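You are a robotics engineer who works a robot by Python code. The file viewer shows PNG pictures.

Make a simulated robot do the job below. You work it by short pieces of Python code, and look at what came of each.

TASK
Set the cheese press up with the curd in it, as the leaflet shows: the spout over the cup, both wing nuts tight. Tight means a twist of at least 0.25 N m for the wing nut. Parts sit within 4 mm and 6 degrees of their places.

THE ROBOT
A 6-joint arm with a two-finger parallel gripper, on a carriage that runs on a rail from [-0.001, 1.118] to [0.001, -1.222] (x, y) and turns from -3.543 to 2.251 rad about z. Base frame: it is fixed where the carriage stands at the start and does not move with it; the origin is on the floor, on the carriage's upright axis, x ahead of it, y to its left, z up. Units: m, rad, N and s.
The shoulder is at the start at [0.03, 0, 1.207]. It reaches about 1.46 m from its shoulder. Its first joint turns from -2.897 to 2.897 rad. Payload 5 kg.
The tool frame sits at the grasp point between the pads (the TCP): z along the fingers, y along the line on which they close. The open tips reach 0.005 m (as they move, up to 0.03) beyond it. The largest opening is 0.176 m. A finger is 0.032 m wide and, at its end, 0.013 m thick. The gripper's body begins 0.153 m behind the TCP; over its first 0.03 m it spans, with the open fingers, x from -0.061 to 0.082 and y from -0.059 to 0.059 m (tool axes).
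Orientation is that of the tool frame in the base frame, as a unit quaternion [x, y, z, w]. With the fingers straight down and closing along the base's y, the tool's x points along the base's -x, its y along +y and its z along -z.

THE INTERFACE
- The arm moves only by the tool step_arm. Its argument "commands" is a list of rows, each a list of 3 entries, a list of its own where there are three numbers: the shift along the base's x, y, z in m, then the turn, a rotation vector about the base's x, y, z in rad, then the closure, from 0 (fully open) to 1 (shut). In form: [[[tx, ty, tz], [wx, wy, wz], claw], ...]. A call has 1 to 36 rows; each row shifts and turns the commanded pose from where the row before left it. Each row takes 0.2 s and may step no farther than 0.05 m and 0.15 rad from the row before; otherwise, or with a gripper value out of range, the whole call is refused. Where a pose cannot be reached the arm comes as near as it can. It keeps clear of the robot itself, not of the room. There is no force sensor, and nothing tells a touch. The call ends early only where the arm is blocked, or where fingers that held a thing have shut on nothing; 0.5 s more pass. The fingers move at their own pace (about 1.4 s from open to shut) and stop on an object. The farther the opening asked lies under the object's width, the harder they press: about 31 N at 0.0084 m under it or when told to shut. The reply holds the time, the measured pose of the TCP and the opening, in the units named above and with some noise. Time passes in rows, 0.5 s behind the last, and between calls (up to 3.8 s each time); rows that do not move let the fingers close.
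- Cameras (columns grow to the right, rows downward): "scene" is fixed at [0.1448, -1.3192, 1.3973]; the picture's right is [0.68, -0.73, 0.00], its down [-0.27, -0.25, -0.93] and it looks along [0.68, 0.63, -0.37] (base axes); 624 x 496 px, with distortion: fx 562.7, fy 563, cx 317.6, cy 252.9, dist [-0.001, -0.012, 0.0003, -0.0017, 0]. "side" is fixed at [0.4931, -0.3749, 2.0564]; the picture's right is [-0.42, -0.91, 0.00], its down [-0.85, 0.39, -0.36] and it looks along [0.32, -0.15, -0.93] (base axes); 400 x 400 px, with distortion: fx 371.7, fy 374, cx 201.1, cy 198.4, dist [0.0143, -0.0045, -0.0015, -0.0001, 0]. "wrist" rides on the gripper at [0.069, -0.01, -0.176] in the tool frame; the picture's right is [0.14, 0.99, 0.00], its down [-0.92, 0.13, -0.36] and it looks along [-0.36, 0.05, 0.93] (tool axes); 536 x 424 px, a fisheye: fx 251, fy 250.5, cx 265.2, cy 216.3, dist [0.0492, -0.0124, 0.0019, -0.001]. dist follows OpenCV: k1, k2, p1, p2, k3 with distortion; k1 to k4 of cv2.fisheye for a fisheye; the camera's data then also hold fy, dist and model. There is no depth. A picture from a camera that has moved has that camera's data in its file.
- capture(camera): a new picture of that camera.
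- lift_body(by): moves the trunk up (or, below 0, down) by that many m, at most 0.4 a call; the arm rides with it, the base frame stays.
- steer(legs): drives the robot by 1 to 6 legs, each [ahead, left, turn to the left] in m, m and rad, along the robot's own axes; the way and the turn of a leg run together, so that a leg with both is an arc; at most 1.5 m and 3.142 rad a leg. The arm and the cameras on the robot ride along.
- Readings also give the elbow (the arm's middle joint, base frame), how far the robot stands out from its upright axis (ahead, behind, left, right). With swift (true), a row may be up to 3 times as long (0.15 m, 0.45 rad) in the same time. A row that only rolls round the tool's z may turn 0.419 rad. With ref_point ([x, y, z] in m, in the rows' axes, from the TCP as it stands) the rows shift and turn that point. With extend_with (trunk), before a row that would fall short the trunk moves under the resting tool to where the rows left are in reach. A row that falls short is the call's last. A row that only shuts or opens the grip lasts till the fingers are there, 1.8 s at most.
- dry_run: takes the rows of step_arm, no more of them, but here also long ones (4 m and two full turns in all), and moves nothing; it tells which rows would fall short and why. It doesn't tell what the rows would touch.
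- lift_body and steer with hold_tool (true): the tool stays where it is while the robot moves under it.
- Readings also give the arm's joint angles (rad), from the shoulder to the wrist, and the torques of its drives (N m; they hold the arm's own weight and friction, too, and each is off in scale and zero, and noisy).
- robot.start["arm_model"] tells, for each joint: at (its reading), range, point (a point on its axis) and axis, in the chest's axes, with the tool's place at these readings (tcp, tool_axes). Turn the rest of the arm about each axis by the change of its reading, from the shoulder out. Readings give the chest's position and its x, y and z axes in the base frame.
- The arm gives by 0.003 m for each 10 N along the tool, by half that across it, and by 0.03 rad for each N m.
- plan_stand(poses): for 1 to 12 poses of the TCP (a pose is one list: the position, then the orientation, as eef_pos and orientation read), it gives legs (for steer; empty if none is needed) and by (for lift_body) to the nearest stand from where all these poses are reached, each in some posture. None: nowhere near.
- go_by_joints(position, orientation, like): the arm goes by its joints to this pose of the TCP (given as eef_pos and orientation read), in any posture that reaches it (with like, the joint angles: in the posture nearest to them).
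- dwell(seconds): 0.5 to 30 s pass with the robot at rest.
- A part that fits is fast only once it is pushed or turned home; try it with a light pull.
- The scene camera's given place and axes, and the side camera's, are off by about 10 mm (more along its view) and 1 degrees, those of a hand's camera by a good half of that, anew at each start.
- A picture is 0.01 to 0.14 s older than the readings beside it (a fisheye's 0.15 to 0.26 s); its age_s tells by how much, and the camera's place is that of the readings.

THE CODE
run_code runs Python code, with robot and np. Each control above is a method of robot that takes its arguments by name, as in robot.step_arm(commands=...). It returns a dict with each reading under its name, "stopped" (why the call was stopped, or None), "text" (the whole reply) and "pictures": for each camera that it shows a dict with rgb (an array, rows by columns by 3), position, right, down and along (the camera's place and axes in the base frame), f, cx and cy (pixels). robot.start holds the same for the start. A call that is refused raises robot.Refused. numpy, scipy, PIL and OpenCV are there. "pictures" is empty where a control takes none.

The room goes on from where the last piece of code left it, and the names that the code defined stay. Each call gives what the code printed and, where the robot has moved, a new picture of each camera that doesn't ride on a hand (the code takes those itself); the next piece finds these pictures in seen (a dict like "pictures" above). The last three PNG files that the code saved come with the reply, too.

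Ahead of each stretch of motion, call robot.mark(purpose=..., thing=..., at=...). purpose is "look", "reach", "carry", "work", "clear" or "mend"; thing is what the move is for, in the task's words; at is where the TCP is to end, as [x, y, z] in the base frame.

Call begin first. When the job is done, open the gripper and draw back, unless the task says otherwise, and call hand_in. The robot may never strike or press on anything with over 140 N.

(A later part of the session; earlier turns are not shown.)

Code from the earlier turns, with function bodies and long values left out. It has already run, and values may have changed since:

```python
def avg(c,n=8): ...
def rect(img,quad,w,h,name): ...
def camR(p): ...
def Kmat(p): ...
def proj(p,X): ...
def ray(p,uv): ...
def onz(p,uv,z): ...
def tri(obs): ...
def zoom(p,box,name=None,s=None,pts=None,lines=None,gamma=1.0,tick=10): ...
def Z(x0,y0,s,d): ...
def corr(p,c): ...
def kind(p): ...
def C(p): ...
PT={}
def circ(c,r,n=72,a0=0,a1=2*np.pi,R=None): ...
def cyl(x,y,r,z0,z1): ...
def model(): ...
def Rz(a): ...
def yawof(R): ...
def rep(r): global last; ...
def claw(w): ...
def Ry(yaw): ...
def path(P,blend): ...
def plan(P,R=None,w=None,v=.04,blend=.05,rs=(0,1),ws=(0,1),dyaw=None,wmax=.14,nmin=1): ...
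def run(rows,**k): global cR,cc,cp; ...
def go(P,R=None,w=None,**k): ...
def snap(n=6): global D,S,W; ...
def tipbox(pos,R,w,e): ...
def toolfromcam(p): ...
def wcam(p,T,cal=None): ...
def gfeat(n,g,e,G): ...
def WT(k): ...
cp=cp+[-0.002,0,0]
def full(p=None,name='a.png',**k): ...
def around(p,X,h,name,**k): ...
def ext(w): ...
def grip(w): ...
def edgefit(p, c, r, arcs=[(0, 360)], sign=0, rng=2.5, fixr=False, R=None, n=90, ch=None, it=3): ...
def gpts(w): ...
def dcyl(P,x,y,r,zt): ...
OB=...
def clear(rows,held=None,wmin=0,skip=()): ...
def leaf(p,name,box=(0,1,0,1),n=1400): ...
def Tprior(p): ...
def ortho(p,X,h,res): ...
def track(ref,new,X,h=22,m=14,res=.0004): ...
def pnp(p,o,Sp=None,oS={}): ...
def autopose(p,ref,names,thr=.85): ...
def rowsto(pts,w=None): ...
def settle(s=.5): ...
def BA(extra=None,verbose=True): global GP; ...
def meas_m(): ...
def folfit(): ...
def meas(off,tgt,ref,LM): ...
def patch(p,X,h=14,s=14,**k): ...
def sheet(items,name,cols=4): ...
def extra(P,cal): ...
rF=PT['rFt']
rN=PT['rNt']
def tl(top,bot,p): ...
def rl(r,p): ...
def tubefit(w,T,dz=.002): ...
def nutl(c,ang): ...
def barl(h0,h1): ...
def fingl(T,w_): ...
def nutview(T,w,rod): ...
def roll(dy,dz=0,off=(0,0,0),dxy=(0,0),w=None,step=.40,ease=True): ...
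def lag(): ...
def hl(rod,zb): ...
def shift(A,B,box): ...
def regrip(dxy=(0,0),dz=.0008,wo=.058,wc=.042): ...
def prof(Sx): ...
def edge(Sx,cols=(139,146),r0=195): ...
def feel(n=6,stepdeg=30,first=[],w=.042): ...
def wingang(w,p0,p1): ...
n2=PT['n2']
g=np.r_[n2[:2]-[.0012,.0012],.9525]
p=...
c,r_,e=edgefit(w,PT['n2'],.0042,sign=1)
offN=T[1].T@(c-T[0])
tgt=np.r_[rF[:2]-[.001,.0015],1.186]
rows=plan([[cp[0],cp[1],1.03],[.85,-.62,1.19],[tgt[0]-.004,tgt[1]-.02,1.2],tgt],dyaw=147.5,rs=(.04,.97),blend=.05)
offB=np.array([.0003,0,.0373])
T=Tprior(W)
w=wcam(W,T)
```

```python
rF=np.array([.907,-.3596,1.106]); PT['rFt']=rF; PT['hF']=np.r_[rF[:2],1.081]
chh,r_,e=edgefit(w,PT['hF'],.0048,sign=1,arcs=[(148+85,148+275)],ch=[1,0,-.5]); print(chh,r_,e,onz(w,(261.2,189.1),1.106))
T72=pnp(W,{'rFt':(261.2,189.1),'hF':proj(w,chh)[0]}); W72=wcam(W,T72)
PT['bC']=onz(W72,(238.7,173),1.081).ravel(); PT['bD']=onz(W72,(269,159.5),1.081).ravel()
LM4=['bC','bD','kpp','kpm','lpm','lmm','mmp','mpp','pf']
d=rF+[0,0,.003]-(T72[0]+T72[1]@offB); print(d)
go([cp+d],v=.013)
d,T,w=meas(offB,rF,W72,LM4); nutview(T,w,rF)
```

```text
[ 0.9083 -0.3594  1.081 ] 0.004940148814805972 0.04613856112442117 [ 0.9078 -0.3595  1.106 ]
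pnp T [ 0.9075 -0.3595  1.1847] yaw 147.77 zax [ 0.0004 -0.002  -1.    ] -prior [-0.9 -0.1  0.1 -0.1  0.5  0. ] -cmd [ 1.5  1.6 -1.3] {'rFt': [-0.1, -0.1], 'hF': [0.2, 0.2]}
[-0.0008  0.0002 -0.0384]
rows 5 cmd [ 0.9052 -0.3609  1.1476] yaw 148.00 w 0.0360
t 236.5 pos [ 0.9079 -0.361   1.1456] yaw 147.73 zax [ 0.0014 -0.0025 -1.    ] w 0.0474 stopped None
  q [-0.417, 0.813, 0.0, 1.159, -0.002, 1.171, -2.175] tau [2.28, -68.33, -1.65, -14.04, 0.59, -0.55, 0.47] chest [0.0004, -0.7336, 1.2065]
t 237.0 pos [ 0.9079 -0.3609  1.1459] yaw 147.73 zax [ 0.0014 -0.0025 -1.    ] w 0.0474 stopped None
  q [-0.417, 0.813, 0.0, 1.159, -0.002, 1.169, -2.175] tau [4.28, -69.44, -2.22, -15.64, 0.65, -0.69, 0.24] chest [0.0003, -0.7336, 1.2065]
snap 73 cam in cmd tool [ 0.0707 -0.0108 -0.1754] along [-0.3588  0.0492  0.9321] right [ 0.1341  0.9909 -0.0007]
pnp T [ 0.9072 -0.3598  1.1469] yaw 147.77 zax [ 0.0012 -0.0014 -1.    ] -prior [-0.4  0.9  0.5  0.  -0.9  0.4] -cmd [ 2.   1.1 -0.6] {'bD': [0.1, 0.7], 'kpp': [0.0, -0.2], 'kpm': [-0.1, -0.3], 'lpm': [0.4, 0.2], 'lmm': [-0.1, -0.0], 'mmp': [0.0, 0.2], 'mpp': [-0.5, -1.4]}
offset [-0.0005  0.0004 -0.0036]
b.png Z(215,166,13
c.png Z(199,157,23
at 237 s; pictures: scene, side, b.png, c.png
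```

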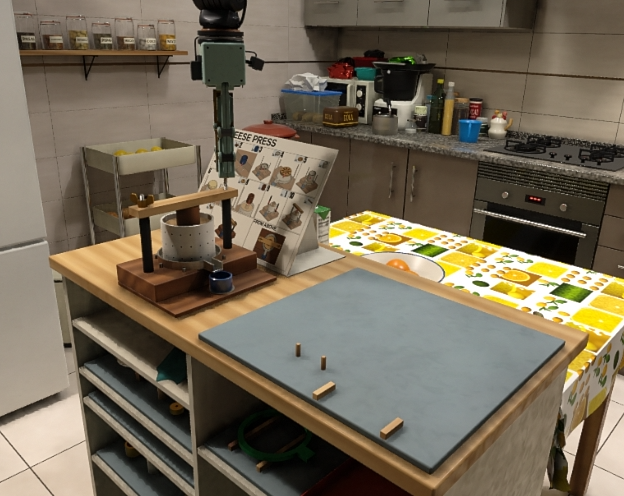

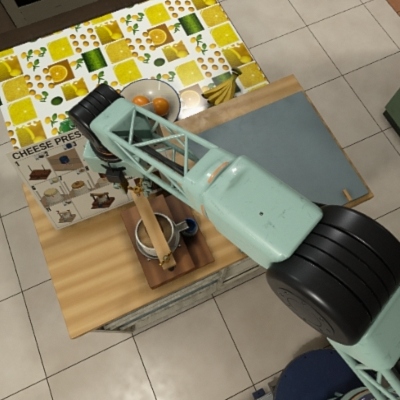

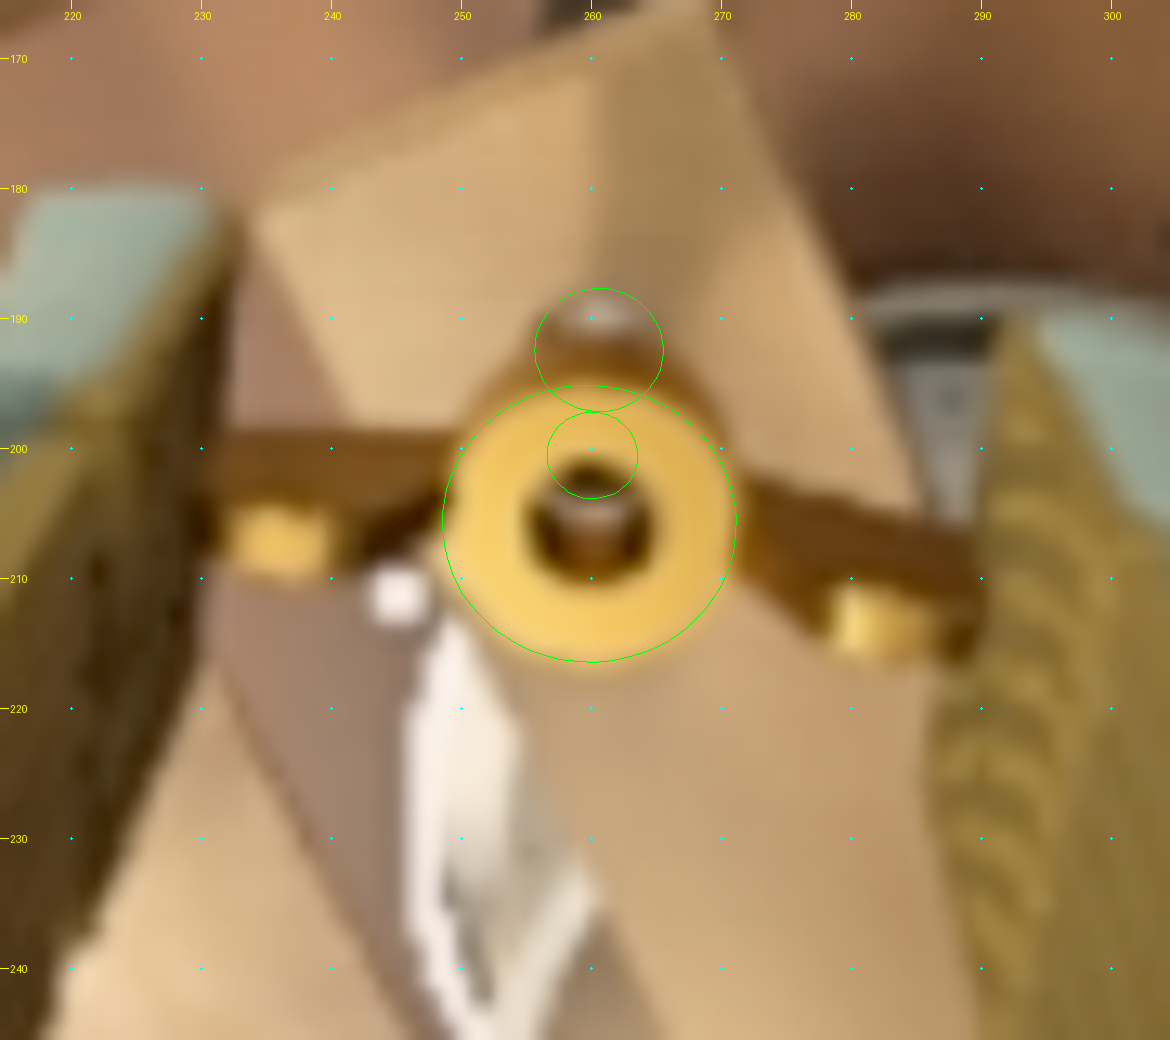

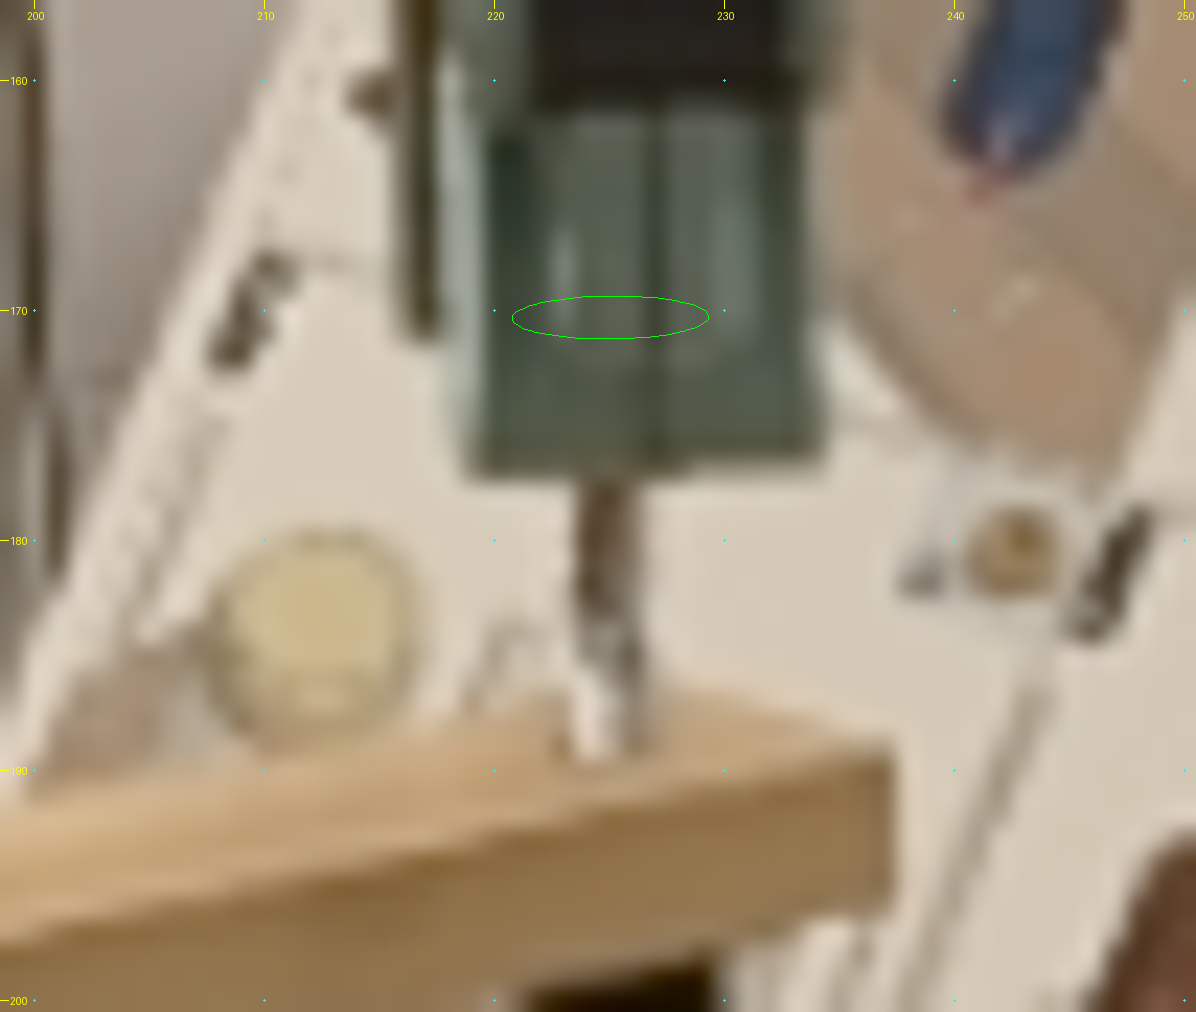

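```python
W73=w
o=np.array([-.0005,.0003,0])
run(rowsto([cp+o+[0,0,-.002],cp+o+[0,0,-.005],cp+o+[0,0,-.0085]]))
dz=last['eef_pos'][2]-cp[2]; print('dz',dz)
if dz<.0005:
    run(rowsto([np.r_[cp[:2],z] for z in (1.134,1.129,1.125,1.1222)])); lag()
snap(); T=autopose(W,W73,LM4); w=wcam(W,T); print(rF-(T[0]+T[1]@offB)); nutview(T,w,rF)
```

```text
rows 3 cmd [ 0.9047 -0.3606  1.1391] yaw 148.00 w 0.0360
t 238.0 pos [ 0.9071 -0.3588  1.139 ] yaw 147.73 zax [ 0.0014 -0.0025 -1.    ] w 0.0474 stopped None
  q [-0.419, 0.817, 0.0, 1.166, -0.002, 1.157, -2.173] tau [1.42, -71.28, -3.29, -13.86, 0.56, -1.11, 0.18] chest [0.0003, -0.7337, 1.2065]
dz -6.736597636369801e-05
rows 4 cmd [ 0.9047 -0.3606  1.1222] yaw 148.00 w 0.0360
t 239.0 pos [ 0.9066 -0.3577  1.1257] yaw 147.73 zax [ 0.0027 -0.005  -1.    ] w 0.0474 stopped None
  q [-0.419, 0.826, 0.0, 1.18, -0.003, 1.136, -2.173] tau [3.73, -62.82, -1.94, -12.8, 0.98, -1.9, 0.55] chest [-0.0002, -0.7339, 1.2067]
  lag [-0.0049 -0.0027 -0.0047] dpos [0.0019 0.0029 0.0035] j7 tau 0.55
snap 74 cam in cmd tool [ 0.0702 -0.0112 -0.1798] along [-0.3556  0.0501  0.9333] right [ 0.1359  0.9907 -0.0014]
pnp T [ 0.9063 -0.3594  1.1259] yaw 147.77 zax [ 0.001  -0.0029 -1.    ] -prior [-0.5 -0.5  0.1  0.8  1.3 -0.6] -cmd [1.6 1.2 3.7] {'bD': [0.2, -0.2], 'kpp': [-0.1, -0.1], 'kpm': [0.0, 0.2], 'lpm': [-0.1, -0.0], 'lmm': [-0.1, 0.2], 'mmp': [0.2, -0.1], 'pf': [-0.0, 1.4]}
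[0.0004 0.0001 0.0174]
b.png Z(215,166,13
c.png Z(199,157,23
at 239 s; pictures: scene, side, b.png, c.png
```

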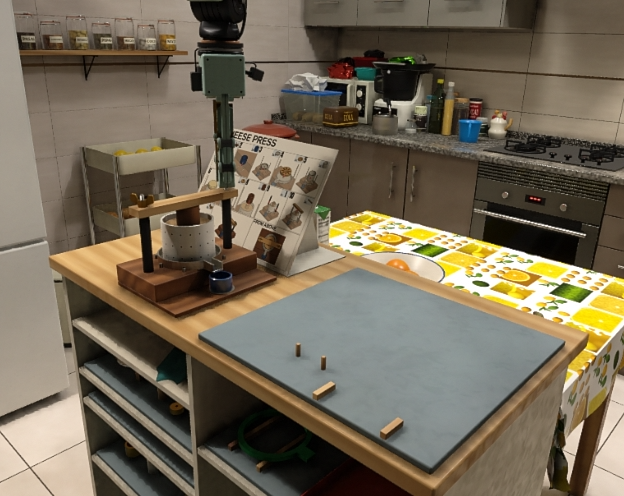

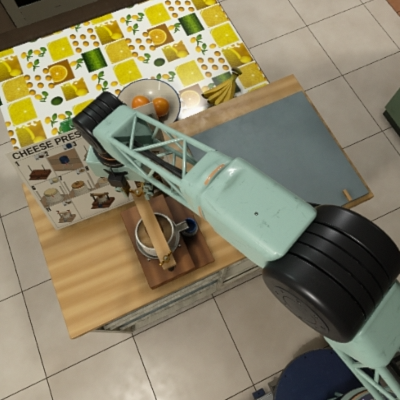

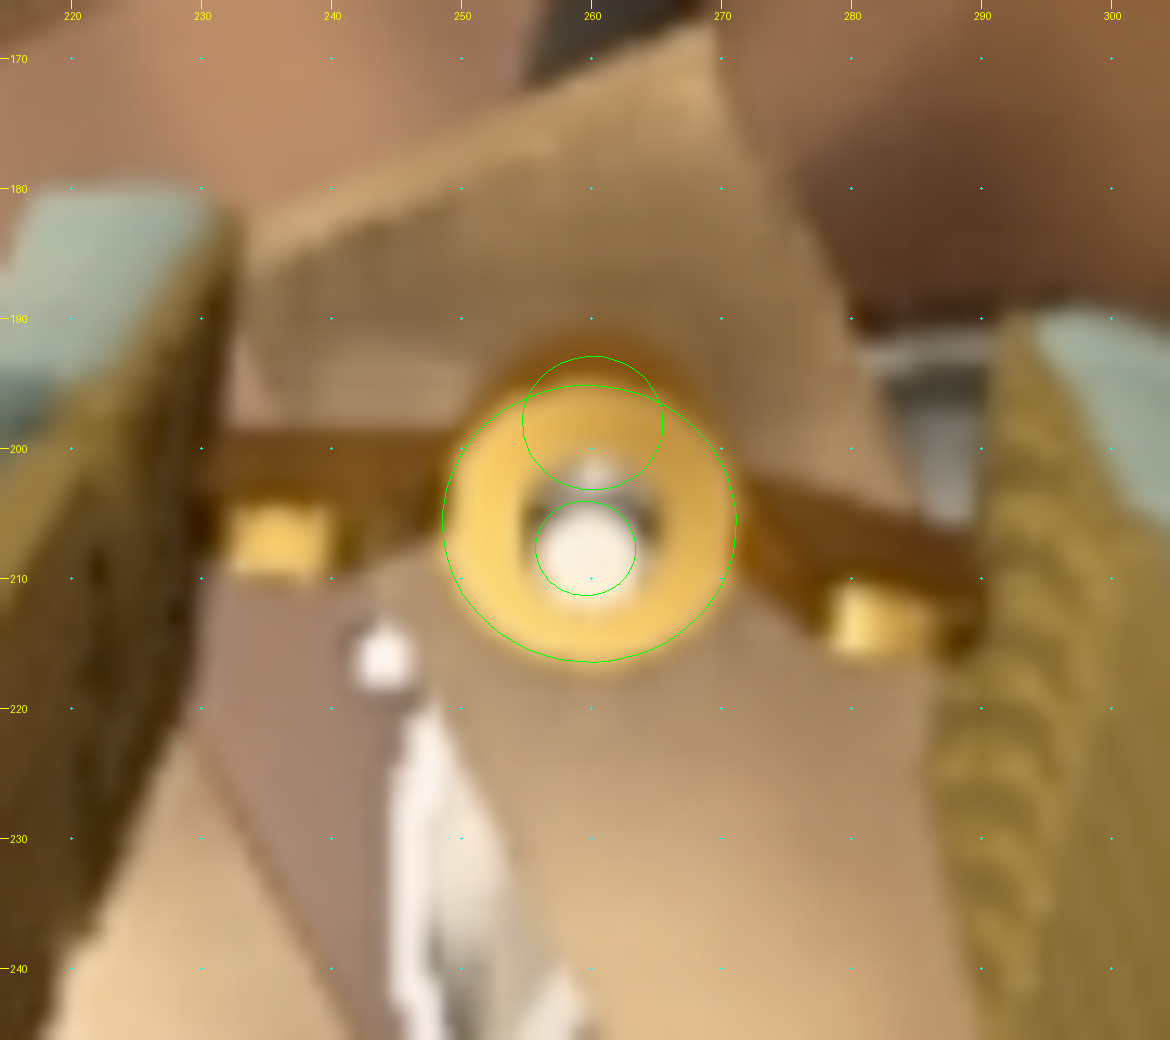

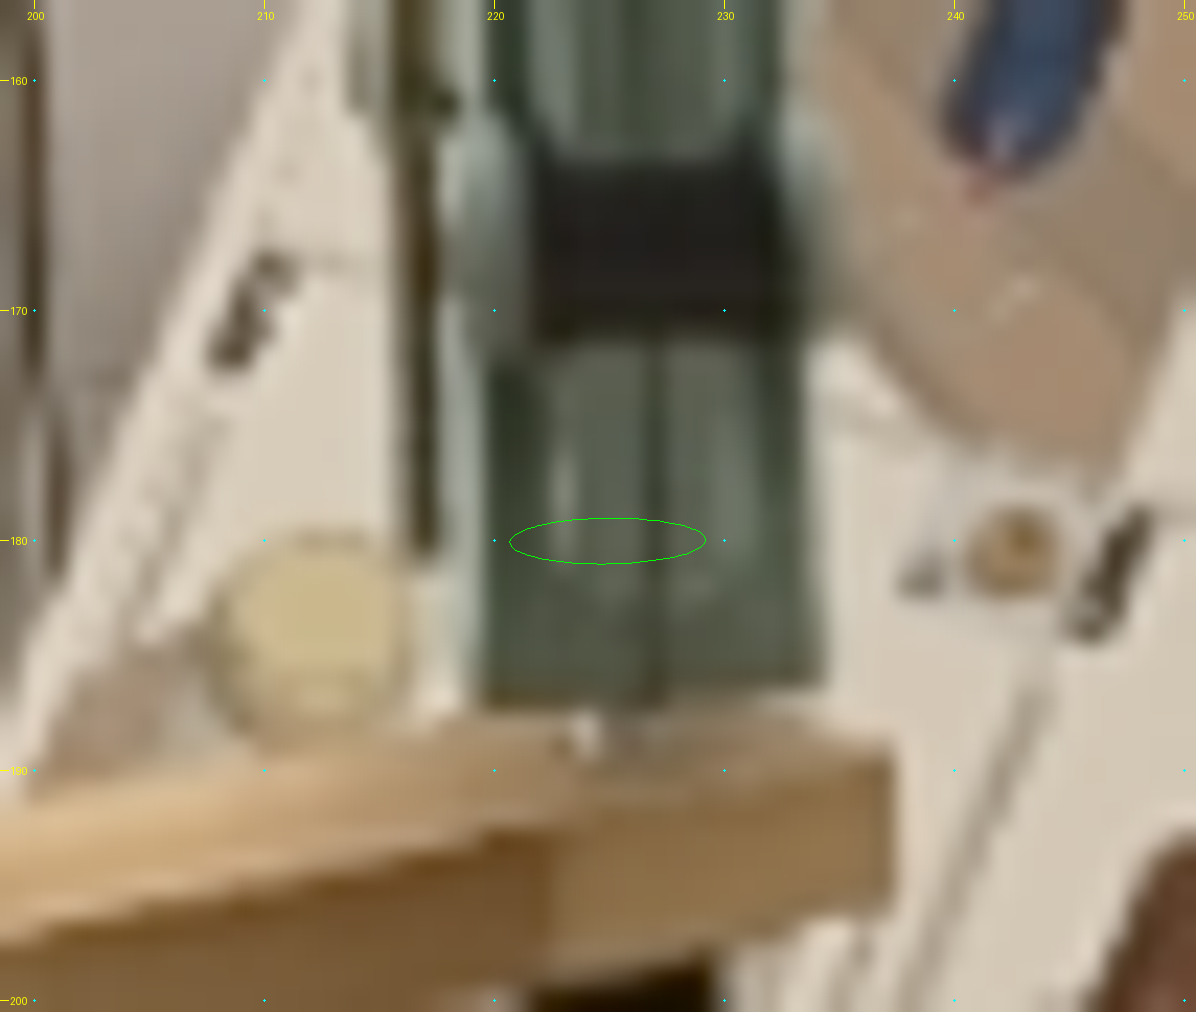

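```python
robot.mark(purpose='work',thing='wing nut',at=[rF[0],rF[1],1.12])
run(roll(-286,dz=-.0008,off=(.0003,0,0),dxy=(.0003,-.0004))); lag(); snap(); SF=[S]; turned=286
def prof2(Sx):
    a=Sx['rgb'].astype(float); g=a[...,2]
    return np.r_[g[173:182,215:218].mean(1),g[173:182,232:235].mean(1)].round().astype(int)
print(prof2(S))
around(C(S),rF+[0,0,-.002],(26,22),'a.png',gamma=.7)
for k in range(2):
    run(regrip(dz=.0012 if k==0 else .0008)+roll(-180,dz=-.0010,w=.042)); turned+=180; l=lag(); snap(); SF.append(S); print(prof2(S))
    if last['grip_width']<.0465: break
T=Tprior(W); w=wcam(W,T); print(T[0]); nutview(T,w,rF)
around(C(S),rF+[0,0,-.002],(26,22),'c.png',gamma=.7)
```

```text
rows 14 cmd [ 0.9051 -0.3614  1.1214] yaw -138.00 w 0.0360
t 242.9 pos [ 0.9077 -0.3618  1.1231] yaw -138.06 zax [ 0.0037  0.0014 -1.    ] w 0.0474 stopped None
  q [-0.417, 0.824, 0.0, 1.187, 0.0, 1.127, 2.813] tau [3.06, -63.18, -2.16, -11.21, -0.66, -1.02, 0.42] chest [-0.0002, -0.7337, 1.2065]
  lag [ 0.0014 -0.0037 -0.001 ] dpos [ 0.0026 -0.0004  0.0017] j7 tau 0.42
snap 75 cam in cmd tool [ 0.0707 -0.0099 -0.1792] along [-0.3558  0.0505  0.9333] right [ 0.1374  0.9905 -0.0012]
[145 145 142  65   4   2   3   3   3 152 130 163 137  42   7   8   7   8]
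a.png Z(199,157,23
rows 20 cmd [ 0.9051 -0.3614  1.1216] yaw -138.00 w 0.0420
t 249.2 pos [ 0.9054 -0.3594  1.1214] yaw -138.67 zax [ 0.0075  0.0028 -1.    ] w 0.0474 stopped None
  q [-0.417, 0.826, 0.0, 1.189, 0.0, 1.122, 2.822] tau [1.63, -68.89, -2.83, -13.66, 0.86, 0.68, 0.25] chest [0.0005, -0.7336, 1.2065]
  lag [ 0.0029 -0.0075 -0.0118] dpos [ 0.0003  0.002  -0.0002] j7 tau 0.25
snap 76 cam in cmd tool [ 0.0719 -0.0097 -0.1757] along [-0.3551  0.0453  0.9338] right [0.1269 0.9919 0.0001]
[143 151 143  89  10   2   3   3   2 154 129 164 159  59   8   7   6   6]
rows 20 cmd [ 0.9051 -0.3614  1.1214] yaw -138.00 w 0.0420
t 255.7 pos [ 0.9064 -0.3615  1.1202] yaw -138.31 zax [ 0.  0. -1.] w 0.0474 stopped None
  q [-0.415, 0.827, 0.0, 1.185, 0.002, 1.129, 2.817] tau [0.89, -67.42, -3.57, -14.89, 0.2, -0.61, 0.22] chest [0.0001, -0.7337, 1.2066]
  lag [ 0.      0.     -0.0054] dpos [ 0.0013 -0.0001 -0.0012] j7 tau 0.22
snap 77 cam in cmd tool [ 0.0715 -0.0088 -0.176 ] along [-0.3592  0.0442  0.9322] right [0.1316 0.9913 0.0036]
[143 152 139 129  39   0   2   3   3 153 129 163 173  72  11   6   6   6]
[ 0.9065 -0.3606  1.1208]
b.png Z(215,166,13
c.png Z(199,157,23
c.png Z(199,157,23
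at 256 s; pictures: scene, side, a.png, b.png, c.png
```

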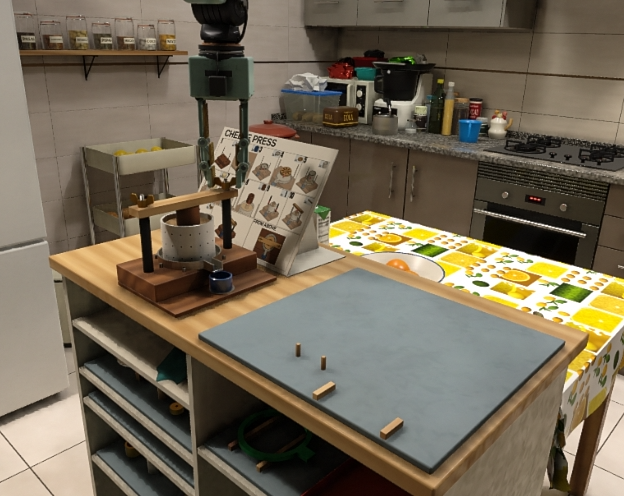

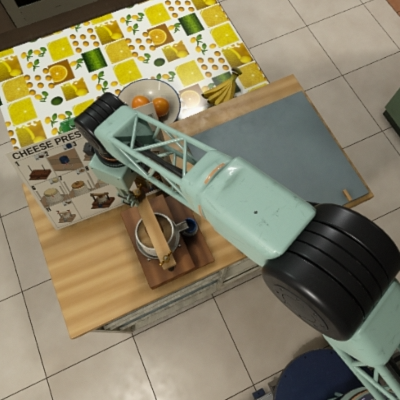

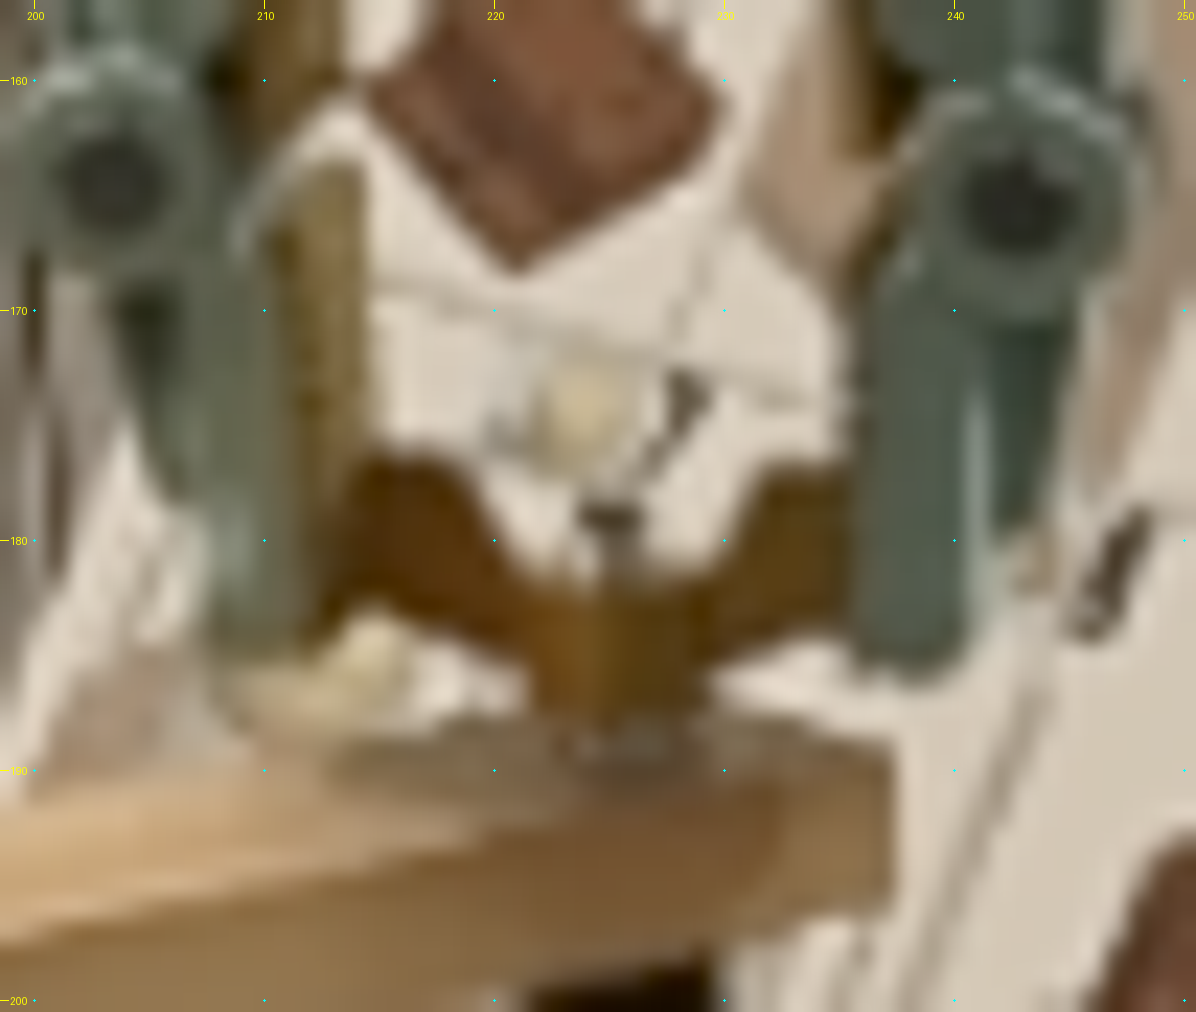

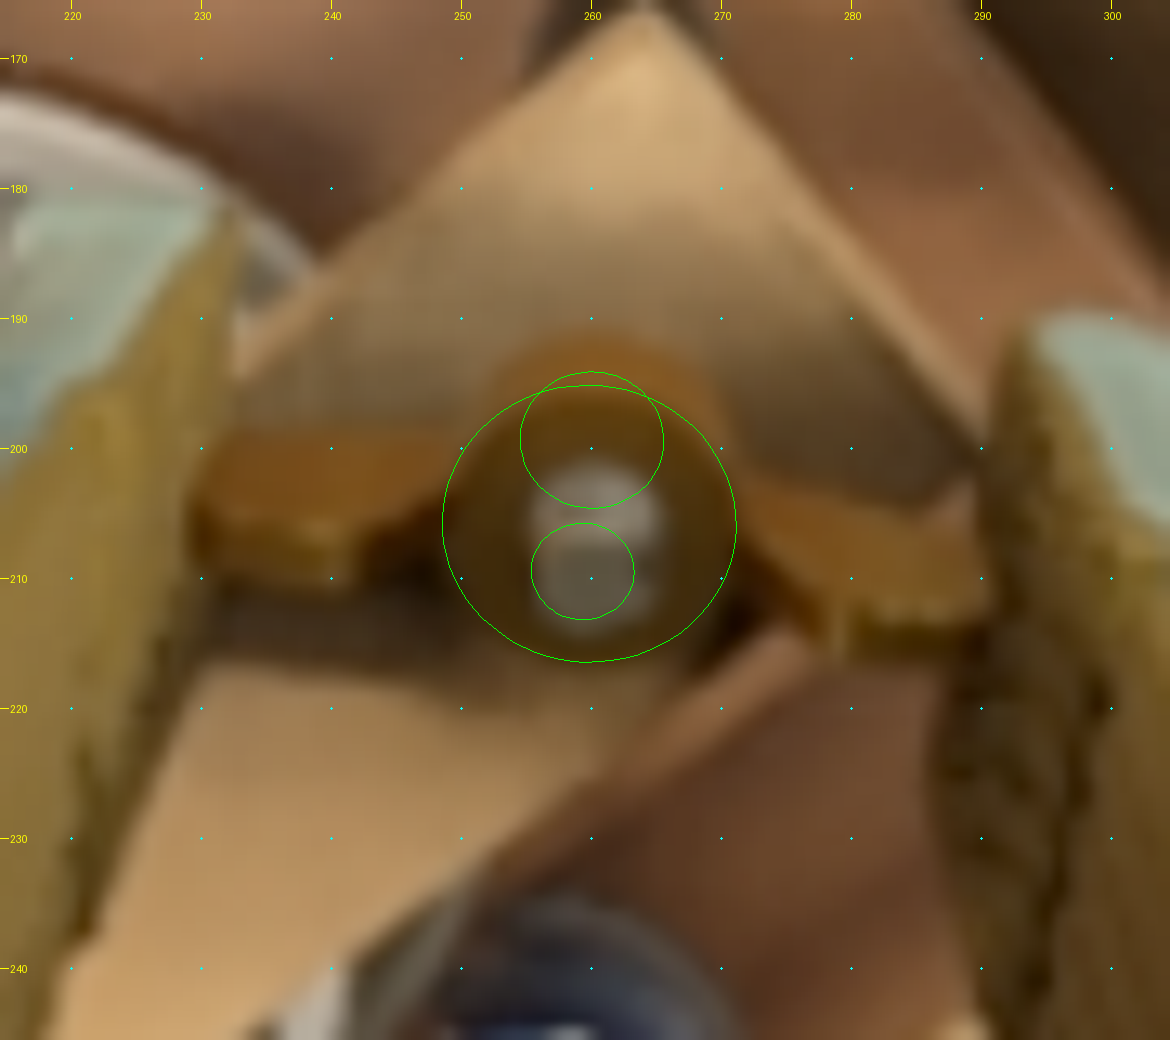

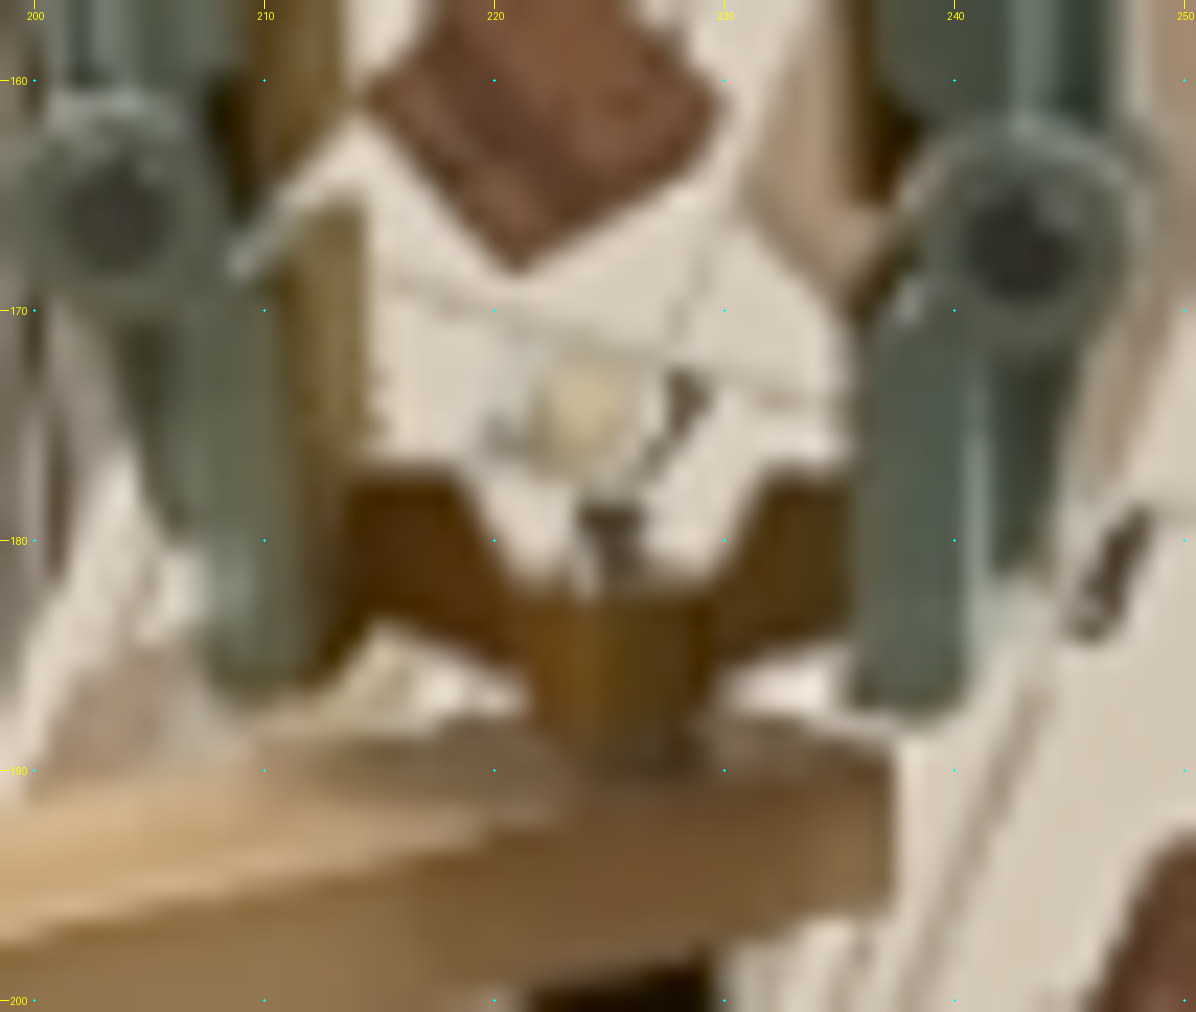

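```python
for k in range(4):
    run(regrip()+roll(-180 if k<3 else -90,dz=-.0009 if k<3 else -.00045,w=.042)); turned+=180 if k<3 else 90; l=lag()
    if k==3 and last['grip_width']>.0465:
        run(roll(-90,dz=-.00045,w=.042)); turned+=90; lag()
    snap(); SF.append(S); print(turned,prof2(S))
    if last['grip_width']<.0465: break
T=Tprior(W); w=wcam(W,T); print(T[0]); nutview(T,w,rF)
around(C(S),rF+[0,0,-.002],(26,22),'c.png',gamma=.7)
```

```text
rows 20 cmd [ 0.9051 -0.3614  1.1213] yaw -138.00 w 0.0420
t 262.0 pos [ 0.9076 -0.3592  1.1206] yaw -138.42 zax [ 0.  0. -1.] w 0.0474 stopped None
  q [-0.417, 0.829, 0.0, 1.182, 0.0, 1.131, 2.819] tau [5.01, -67.87, -1.96, -13.74, -0.61, -0.9, 0.01] chest [0.0001, -0.7336, 1.2066]
  lag [ 0.      0.     -0.0073] dpos [ 0.0025  0.0022 -0.0007] j7 tau 0.01
snap 78 cam in cmd tool [ 0.0723 -0.009  -0.1754] along [-0.3595  0.0457  0.932 ] right [0.1296 0.9917 0.0015]
826 [137 148 140 139  46   1   2   3   2 153 129 162 169 133  28   4   5   6]
rows 20 cmd [ 0.9051 -0.3614  1.1212] yaw -138.00 w 0.0420
t 268.4 pos [ 0.9073 -0.3594  1.1209] yaw -138.53 zax [ 0.0005  0.0045 -1.    ] w 0.0474 stopped None
  q [-0.415, 0.826, 0.0, 1.187, 0.002, 1.126, 2.82] tau [4.18, -68.34, -2.16, -12.81, 0.31, 0.16, 0.29] chest [0.0004, -0.7336, 1.2065]
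  lag [ 0.0045 -0.0004 -0.0092] dpos [ 0.0022  0.002  -0.0003] j7 tau 0.29
snap 79 cam in cmd tool [ 0.0717 -0.0084 -0.1763] along [-0.3568  0.0458  0.933 ] right [ 0.1271  0.9919 -0.0002]
1006 [144 148 138 148  61   5   3   4   3 154 129 161 169 151  37   4   5   5]
rows 20 cmd [ 0.9051 -0.3614  1.1211] yaw -138.00 w 0.0420
t 274.5 pos [ 0.9073 -0.3601  1.1219] yaw -138.16 zax [ 0.0012  0.0026 -1.    ] w 0.048 stopped None
  q [-0.417, 0.827, 0.0, 1.185, 0.002, 1.127, 2.813] tau [5.67, -68.34, -2.95, -12.26, -0.85, -0.57, -0.17] chest [0.0003, -0.7335, 1.2065]
  lag [ 0.0026 -0.0012 -0.0029] dpos [0.0022 0.0013 0.0008] j7 tau -0.17
snap 80 cam in cmd tool [ 0.072  -0.0093 -0.177 ] along [-0.3571  0.0484  0.9328] right [0.1355 0.9908 0.0005]
1186 [143 150 137 143 112  18   0   3   3 152 127 160 167 175  45   8   8   7]
rows 16 cmd [ 0.9051 -0.3614  1.1214] yaw -48.00 w 0.0420
t 279.6 pos [ 0.9069 -0.3594  1.12  ] yaw -48.16 zax [-0.0018  0.0008 -1.    ] w 0.0475 stopped None
  q [-0.417, 0.827, 0.0, 1.185, 0.002, 1.129, 1.243] tau [3.39, -67.09, -0.34, -15.59, -0.51, -1.25, 0.3] chest [0.0002, -0.7336, 1.2065]
  lag [ 0.0008  0.0018 -0.0028] dpos [ 0.0018  0.002  -0.0014] j7 tau 0.3
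rows 5 cmd [ 0.9051 -0.3614  1.121 ] yaw -138.00 w 0.0420
t 281.2 pos [ 0.9071 -0.3595  1.1197] yaw -138.06 zax [ 0.0049  0.004  -1.    ] w 0.0475 stopped None
  q [-0.417, 0.826, 0.0, 1.192, 0.002, 1.121, 2.812] tau [6.1, -68.8, -1.83, -14.84, -0.34, 1.04, 0.33] chest [0.0005, -0.7334, 1.2066]
  lag [ 0.004  -0.0049 -0.001 ] dpos [ 0.002   0.0019 -0.0013] j7 tau 0.33
snap 81 cam in cmd tool [ 0.0713 -0.0101 -0.1766] along [-0.3531  0.0519  0.9341] right [ 0.1377  0.9905 -0.0029]
1366 [142 150 144 142 139  26   0   2   3 153 128 160 166 169 107  17   6   8]
[ 0.9073 -0.3593  1.1205]
b.png Z(215,166,13
c.png Z(199,157,23
c.png Z(199,157,23
at 281 s; pictures: scene, side, b.png, c.png
```

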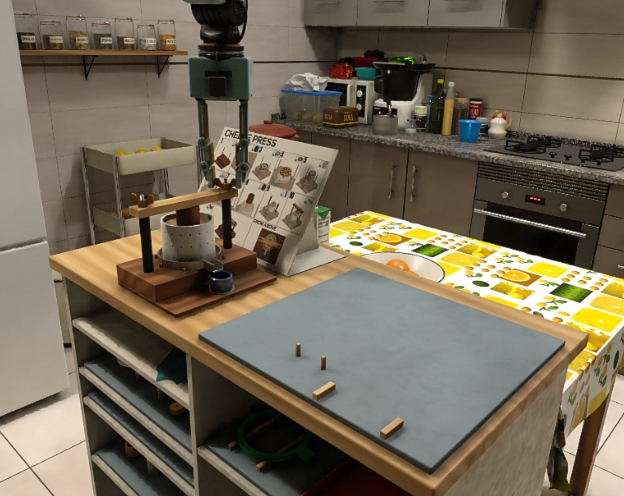

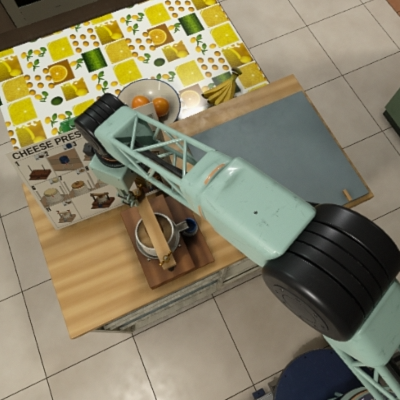

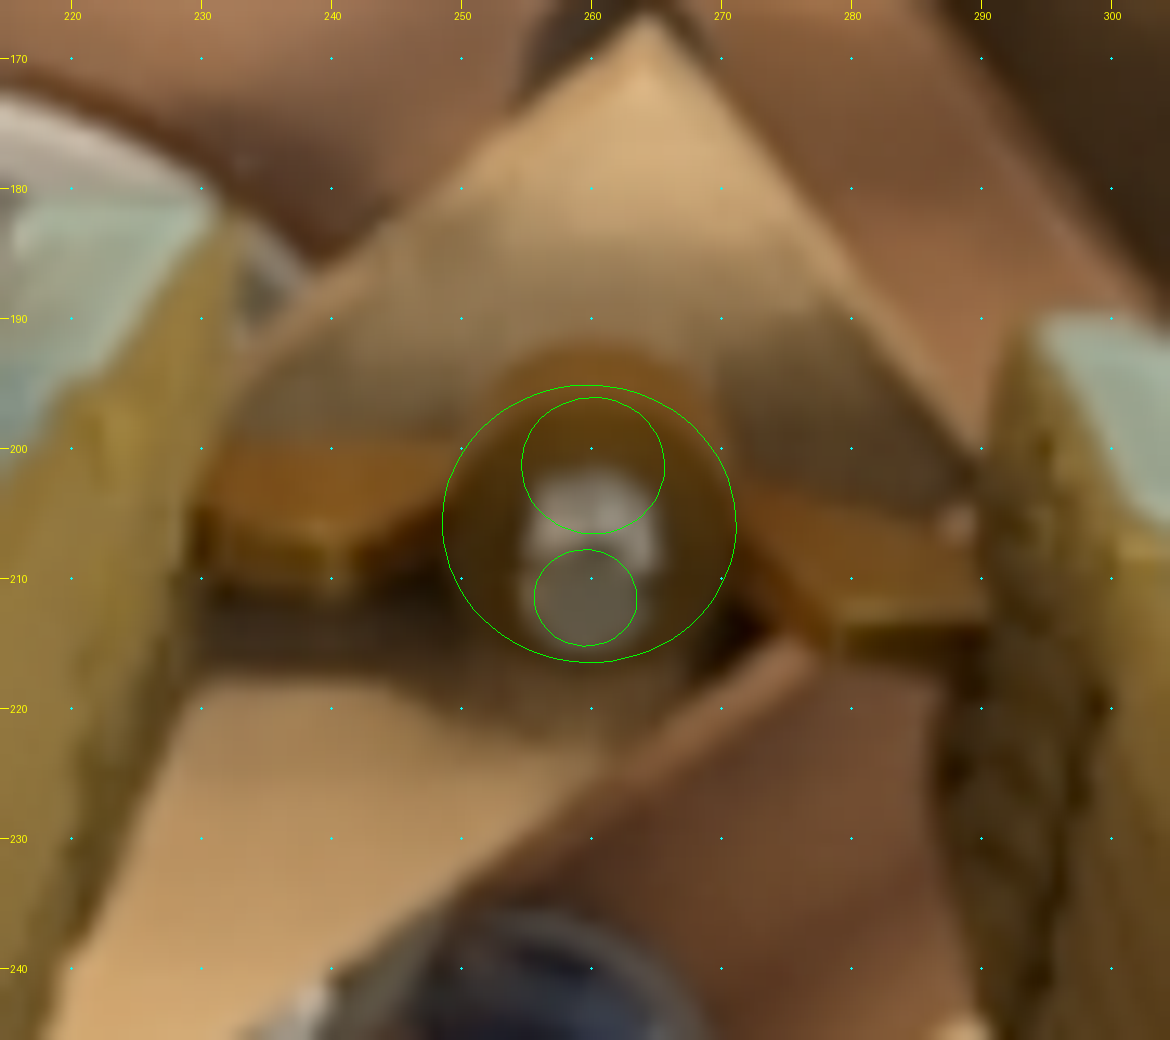

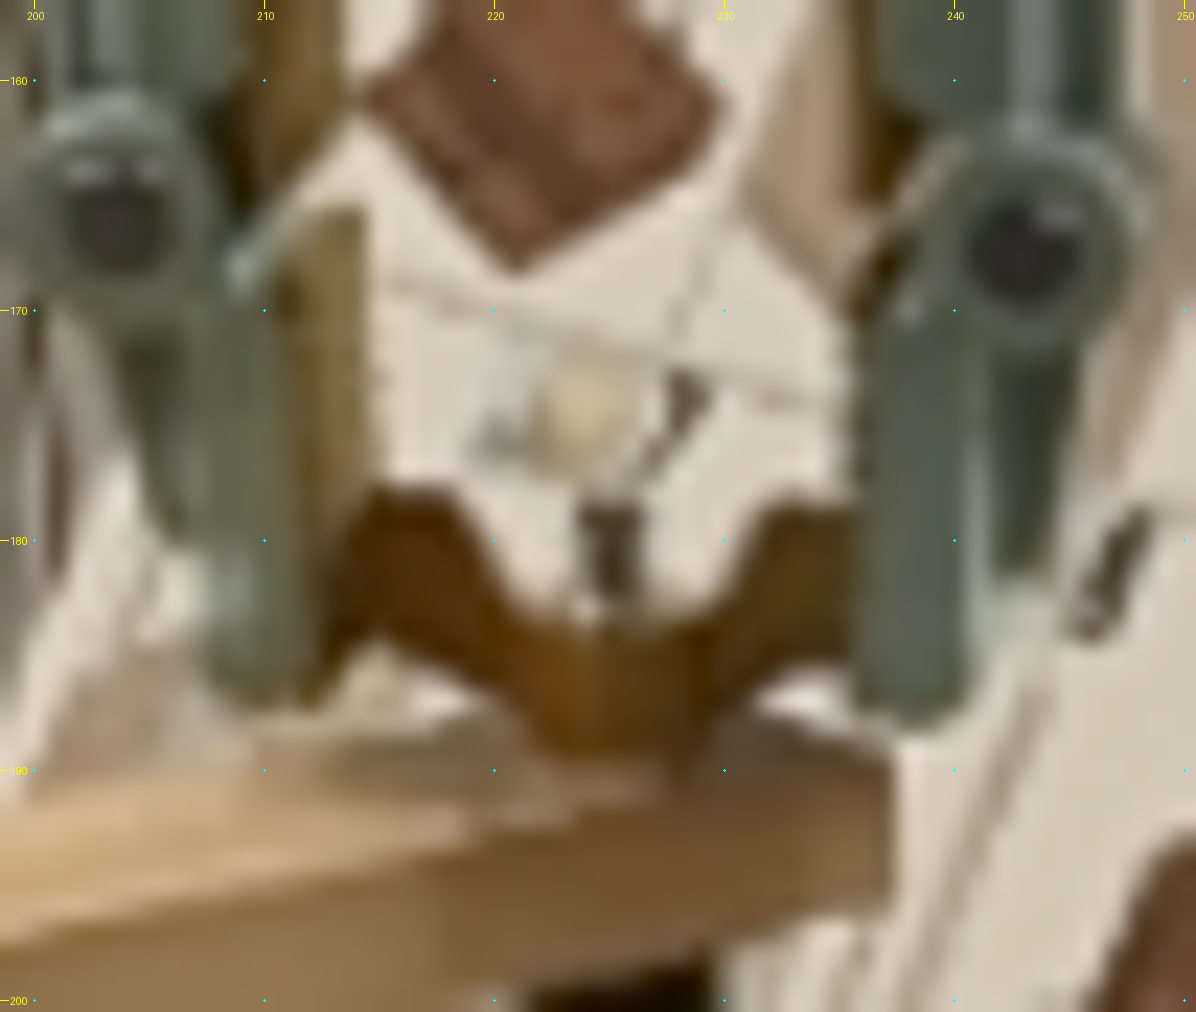

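```python
run(grip(.058)+roll(262,dz=-.0012,w=.058)+grip(.020)+roll(-32,w=.020,ease=False,step=.3)); l=lag()
for k in range(13):
    if l>.013 or last['grip_width']>.0213: break
    run(roll(-16,w=.020,ease=False,dz=-.00005)); l=lag()
snap()
T=Tprior(W); w=wcam(W,T); print(T[0]); nutview(T,w,rF)
```

```text
rows 17 cmd [ 0.9051 -0.3614  1.1198] yaw 92.00 w 0.0200
t 286.9 pos [ 0.9067 -0.3608  1.118 ] yaw 91.62 zax [ 0.0014  0.0014 -1.    ] w 0.0201 stopped None
  q [-0.415, 0.827, 0.0, 1.19, 0.003, 1.121, -1.199] tau [5.21, -69.93, -1.66, -13.68, 0.03, -0.21, 0.08] chest [0.0004, -0.7336, 1.2065]
  lag [ 0.0014 -0.0014 -0.0066] dpos [ 0.0016  0.0006 -0.0018] j7 tau 0.08
rows 1 cmd [ 0.9051 -0.3614  1.1197] yaw 76.00 w 0.0200
t 287.6 pos [ 0.9075 -0.3603  1.1192] yaw 75.78 zax [-0.0028  0.0004 -1.    ] w 0.0201 stopped None
  q [-0.417, 0.829, 0.0, 1.182, 0.0, 1.133, -0.918] tau [1.03, -68.94, -1.91, -13.57, 0.58, 0.18, 0.35] chest [0.0004, -0.7337, 1.2066]
  lag [ 0.0003  0.0028 -0.0038] dpos [ 0.0024  0.0011 -0.0005] j7 tau 0.35
rows 1 cmd [ 0.9051 -0.3614  1.1197] yaw 60.00 w 0.0200
t 288.2 pos [ 0.9072 -0.3604  1.1187] yaw 59.85 zax [ 0.0017  0.001  -1.    ] w 0.0201 stopped None
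  q [-0.417, 0.829, 0.0, 1.187, -0.002, 1.126, -0.639] tau [2.34, -69.57, -3.39, -15.65, 0.54, -0.21, 0.33] chest [0.0003, -0.7337, 1.2065]
  lag [ 0.001  -0.0017 -0.0027] dpos [ 0.0021  0.001  -0.001 ] j7 tau 0.33
rows 1 cmd [ 0.9051 -0.3614  1.1196] yaw 44.00 w 0.0200
t 288.8 pos [ 0.9072 -0.3603  1.1188] yaw 43.54 zax [ 0.0015 -0.0037 -1.    ] w 0.0205 stopped None
  q [-0.417, 0.827, 0.0, 1.187, -0.002, 1.126, -0.356] tau [3.75, -70.71, -2.46, -12.91, 0.04, -0.61, 0.54] chest [0.0003, -0.7337, 1.2065]
  lag [-0.0037 -0.0015 -0.008 ] dpos [ 0.0021  0.0011 -0.0008] j7 tau 0.54
rows 1 cmd [ 0.9051 -0.3614  1.1196] yaw 28.00 w 0.0200
t 289.4 pos [ 0.9071 -0.3603  1.1188] yaw 27.66 zax [ 0.001  -0.0039 -1.    ] w 0.0207 stopped None
  q [-0.417, 0.827, 0.0, 1.189, -0.003, 1.124, -0.077] tau [3.84, -69.34, -1.96, -15.07, 0.41, -0.7, -0.08] chest [0.0002, -0.7337, 1.2066]
  lag [-0.0039 -0.001  -0.006 ] dpos [ 0.002   0.0011 -0.0008] j7 tau -0.08
rows 1 cmd [ 0.9051 -0.3614  1.1195] yaw 12.00 w 0.0200
t 289.9 pos [ 0.907  -0.3602  1.1186] yaw 11.82 zax [ 0.0004 -0.004  -1.    ] w 0.022 stopped None
  q [-0.417, 0.827, 0.0, 1.189, -0.003, 1.124, 0.199] tau [3.43, -69.29, -1.7, -15.12, 0.22, -0.69, 0.25] chest [0.0003, -0.7336, 1.2065]
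  lag [-0.004  -0.0004 -0.0031] dpos [ 0.0019  0.0012 -0.0009] j7 tau 0.25
snap 82 cam in cmd tool [ 0.0672 -0.0086 -0.1735] along [-0.36    0.0465  0.9318] right [0.1369 0.9906 0.0035]
[ 0.907  -0.3604  1.1178]
b.png Z(215,166,13
c.png Z(199,157,23
at 290 s; pictures: scene, side, b.png, c.png
```

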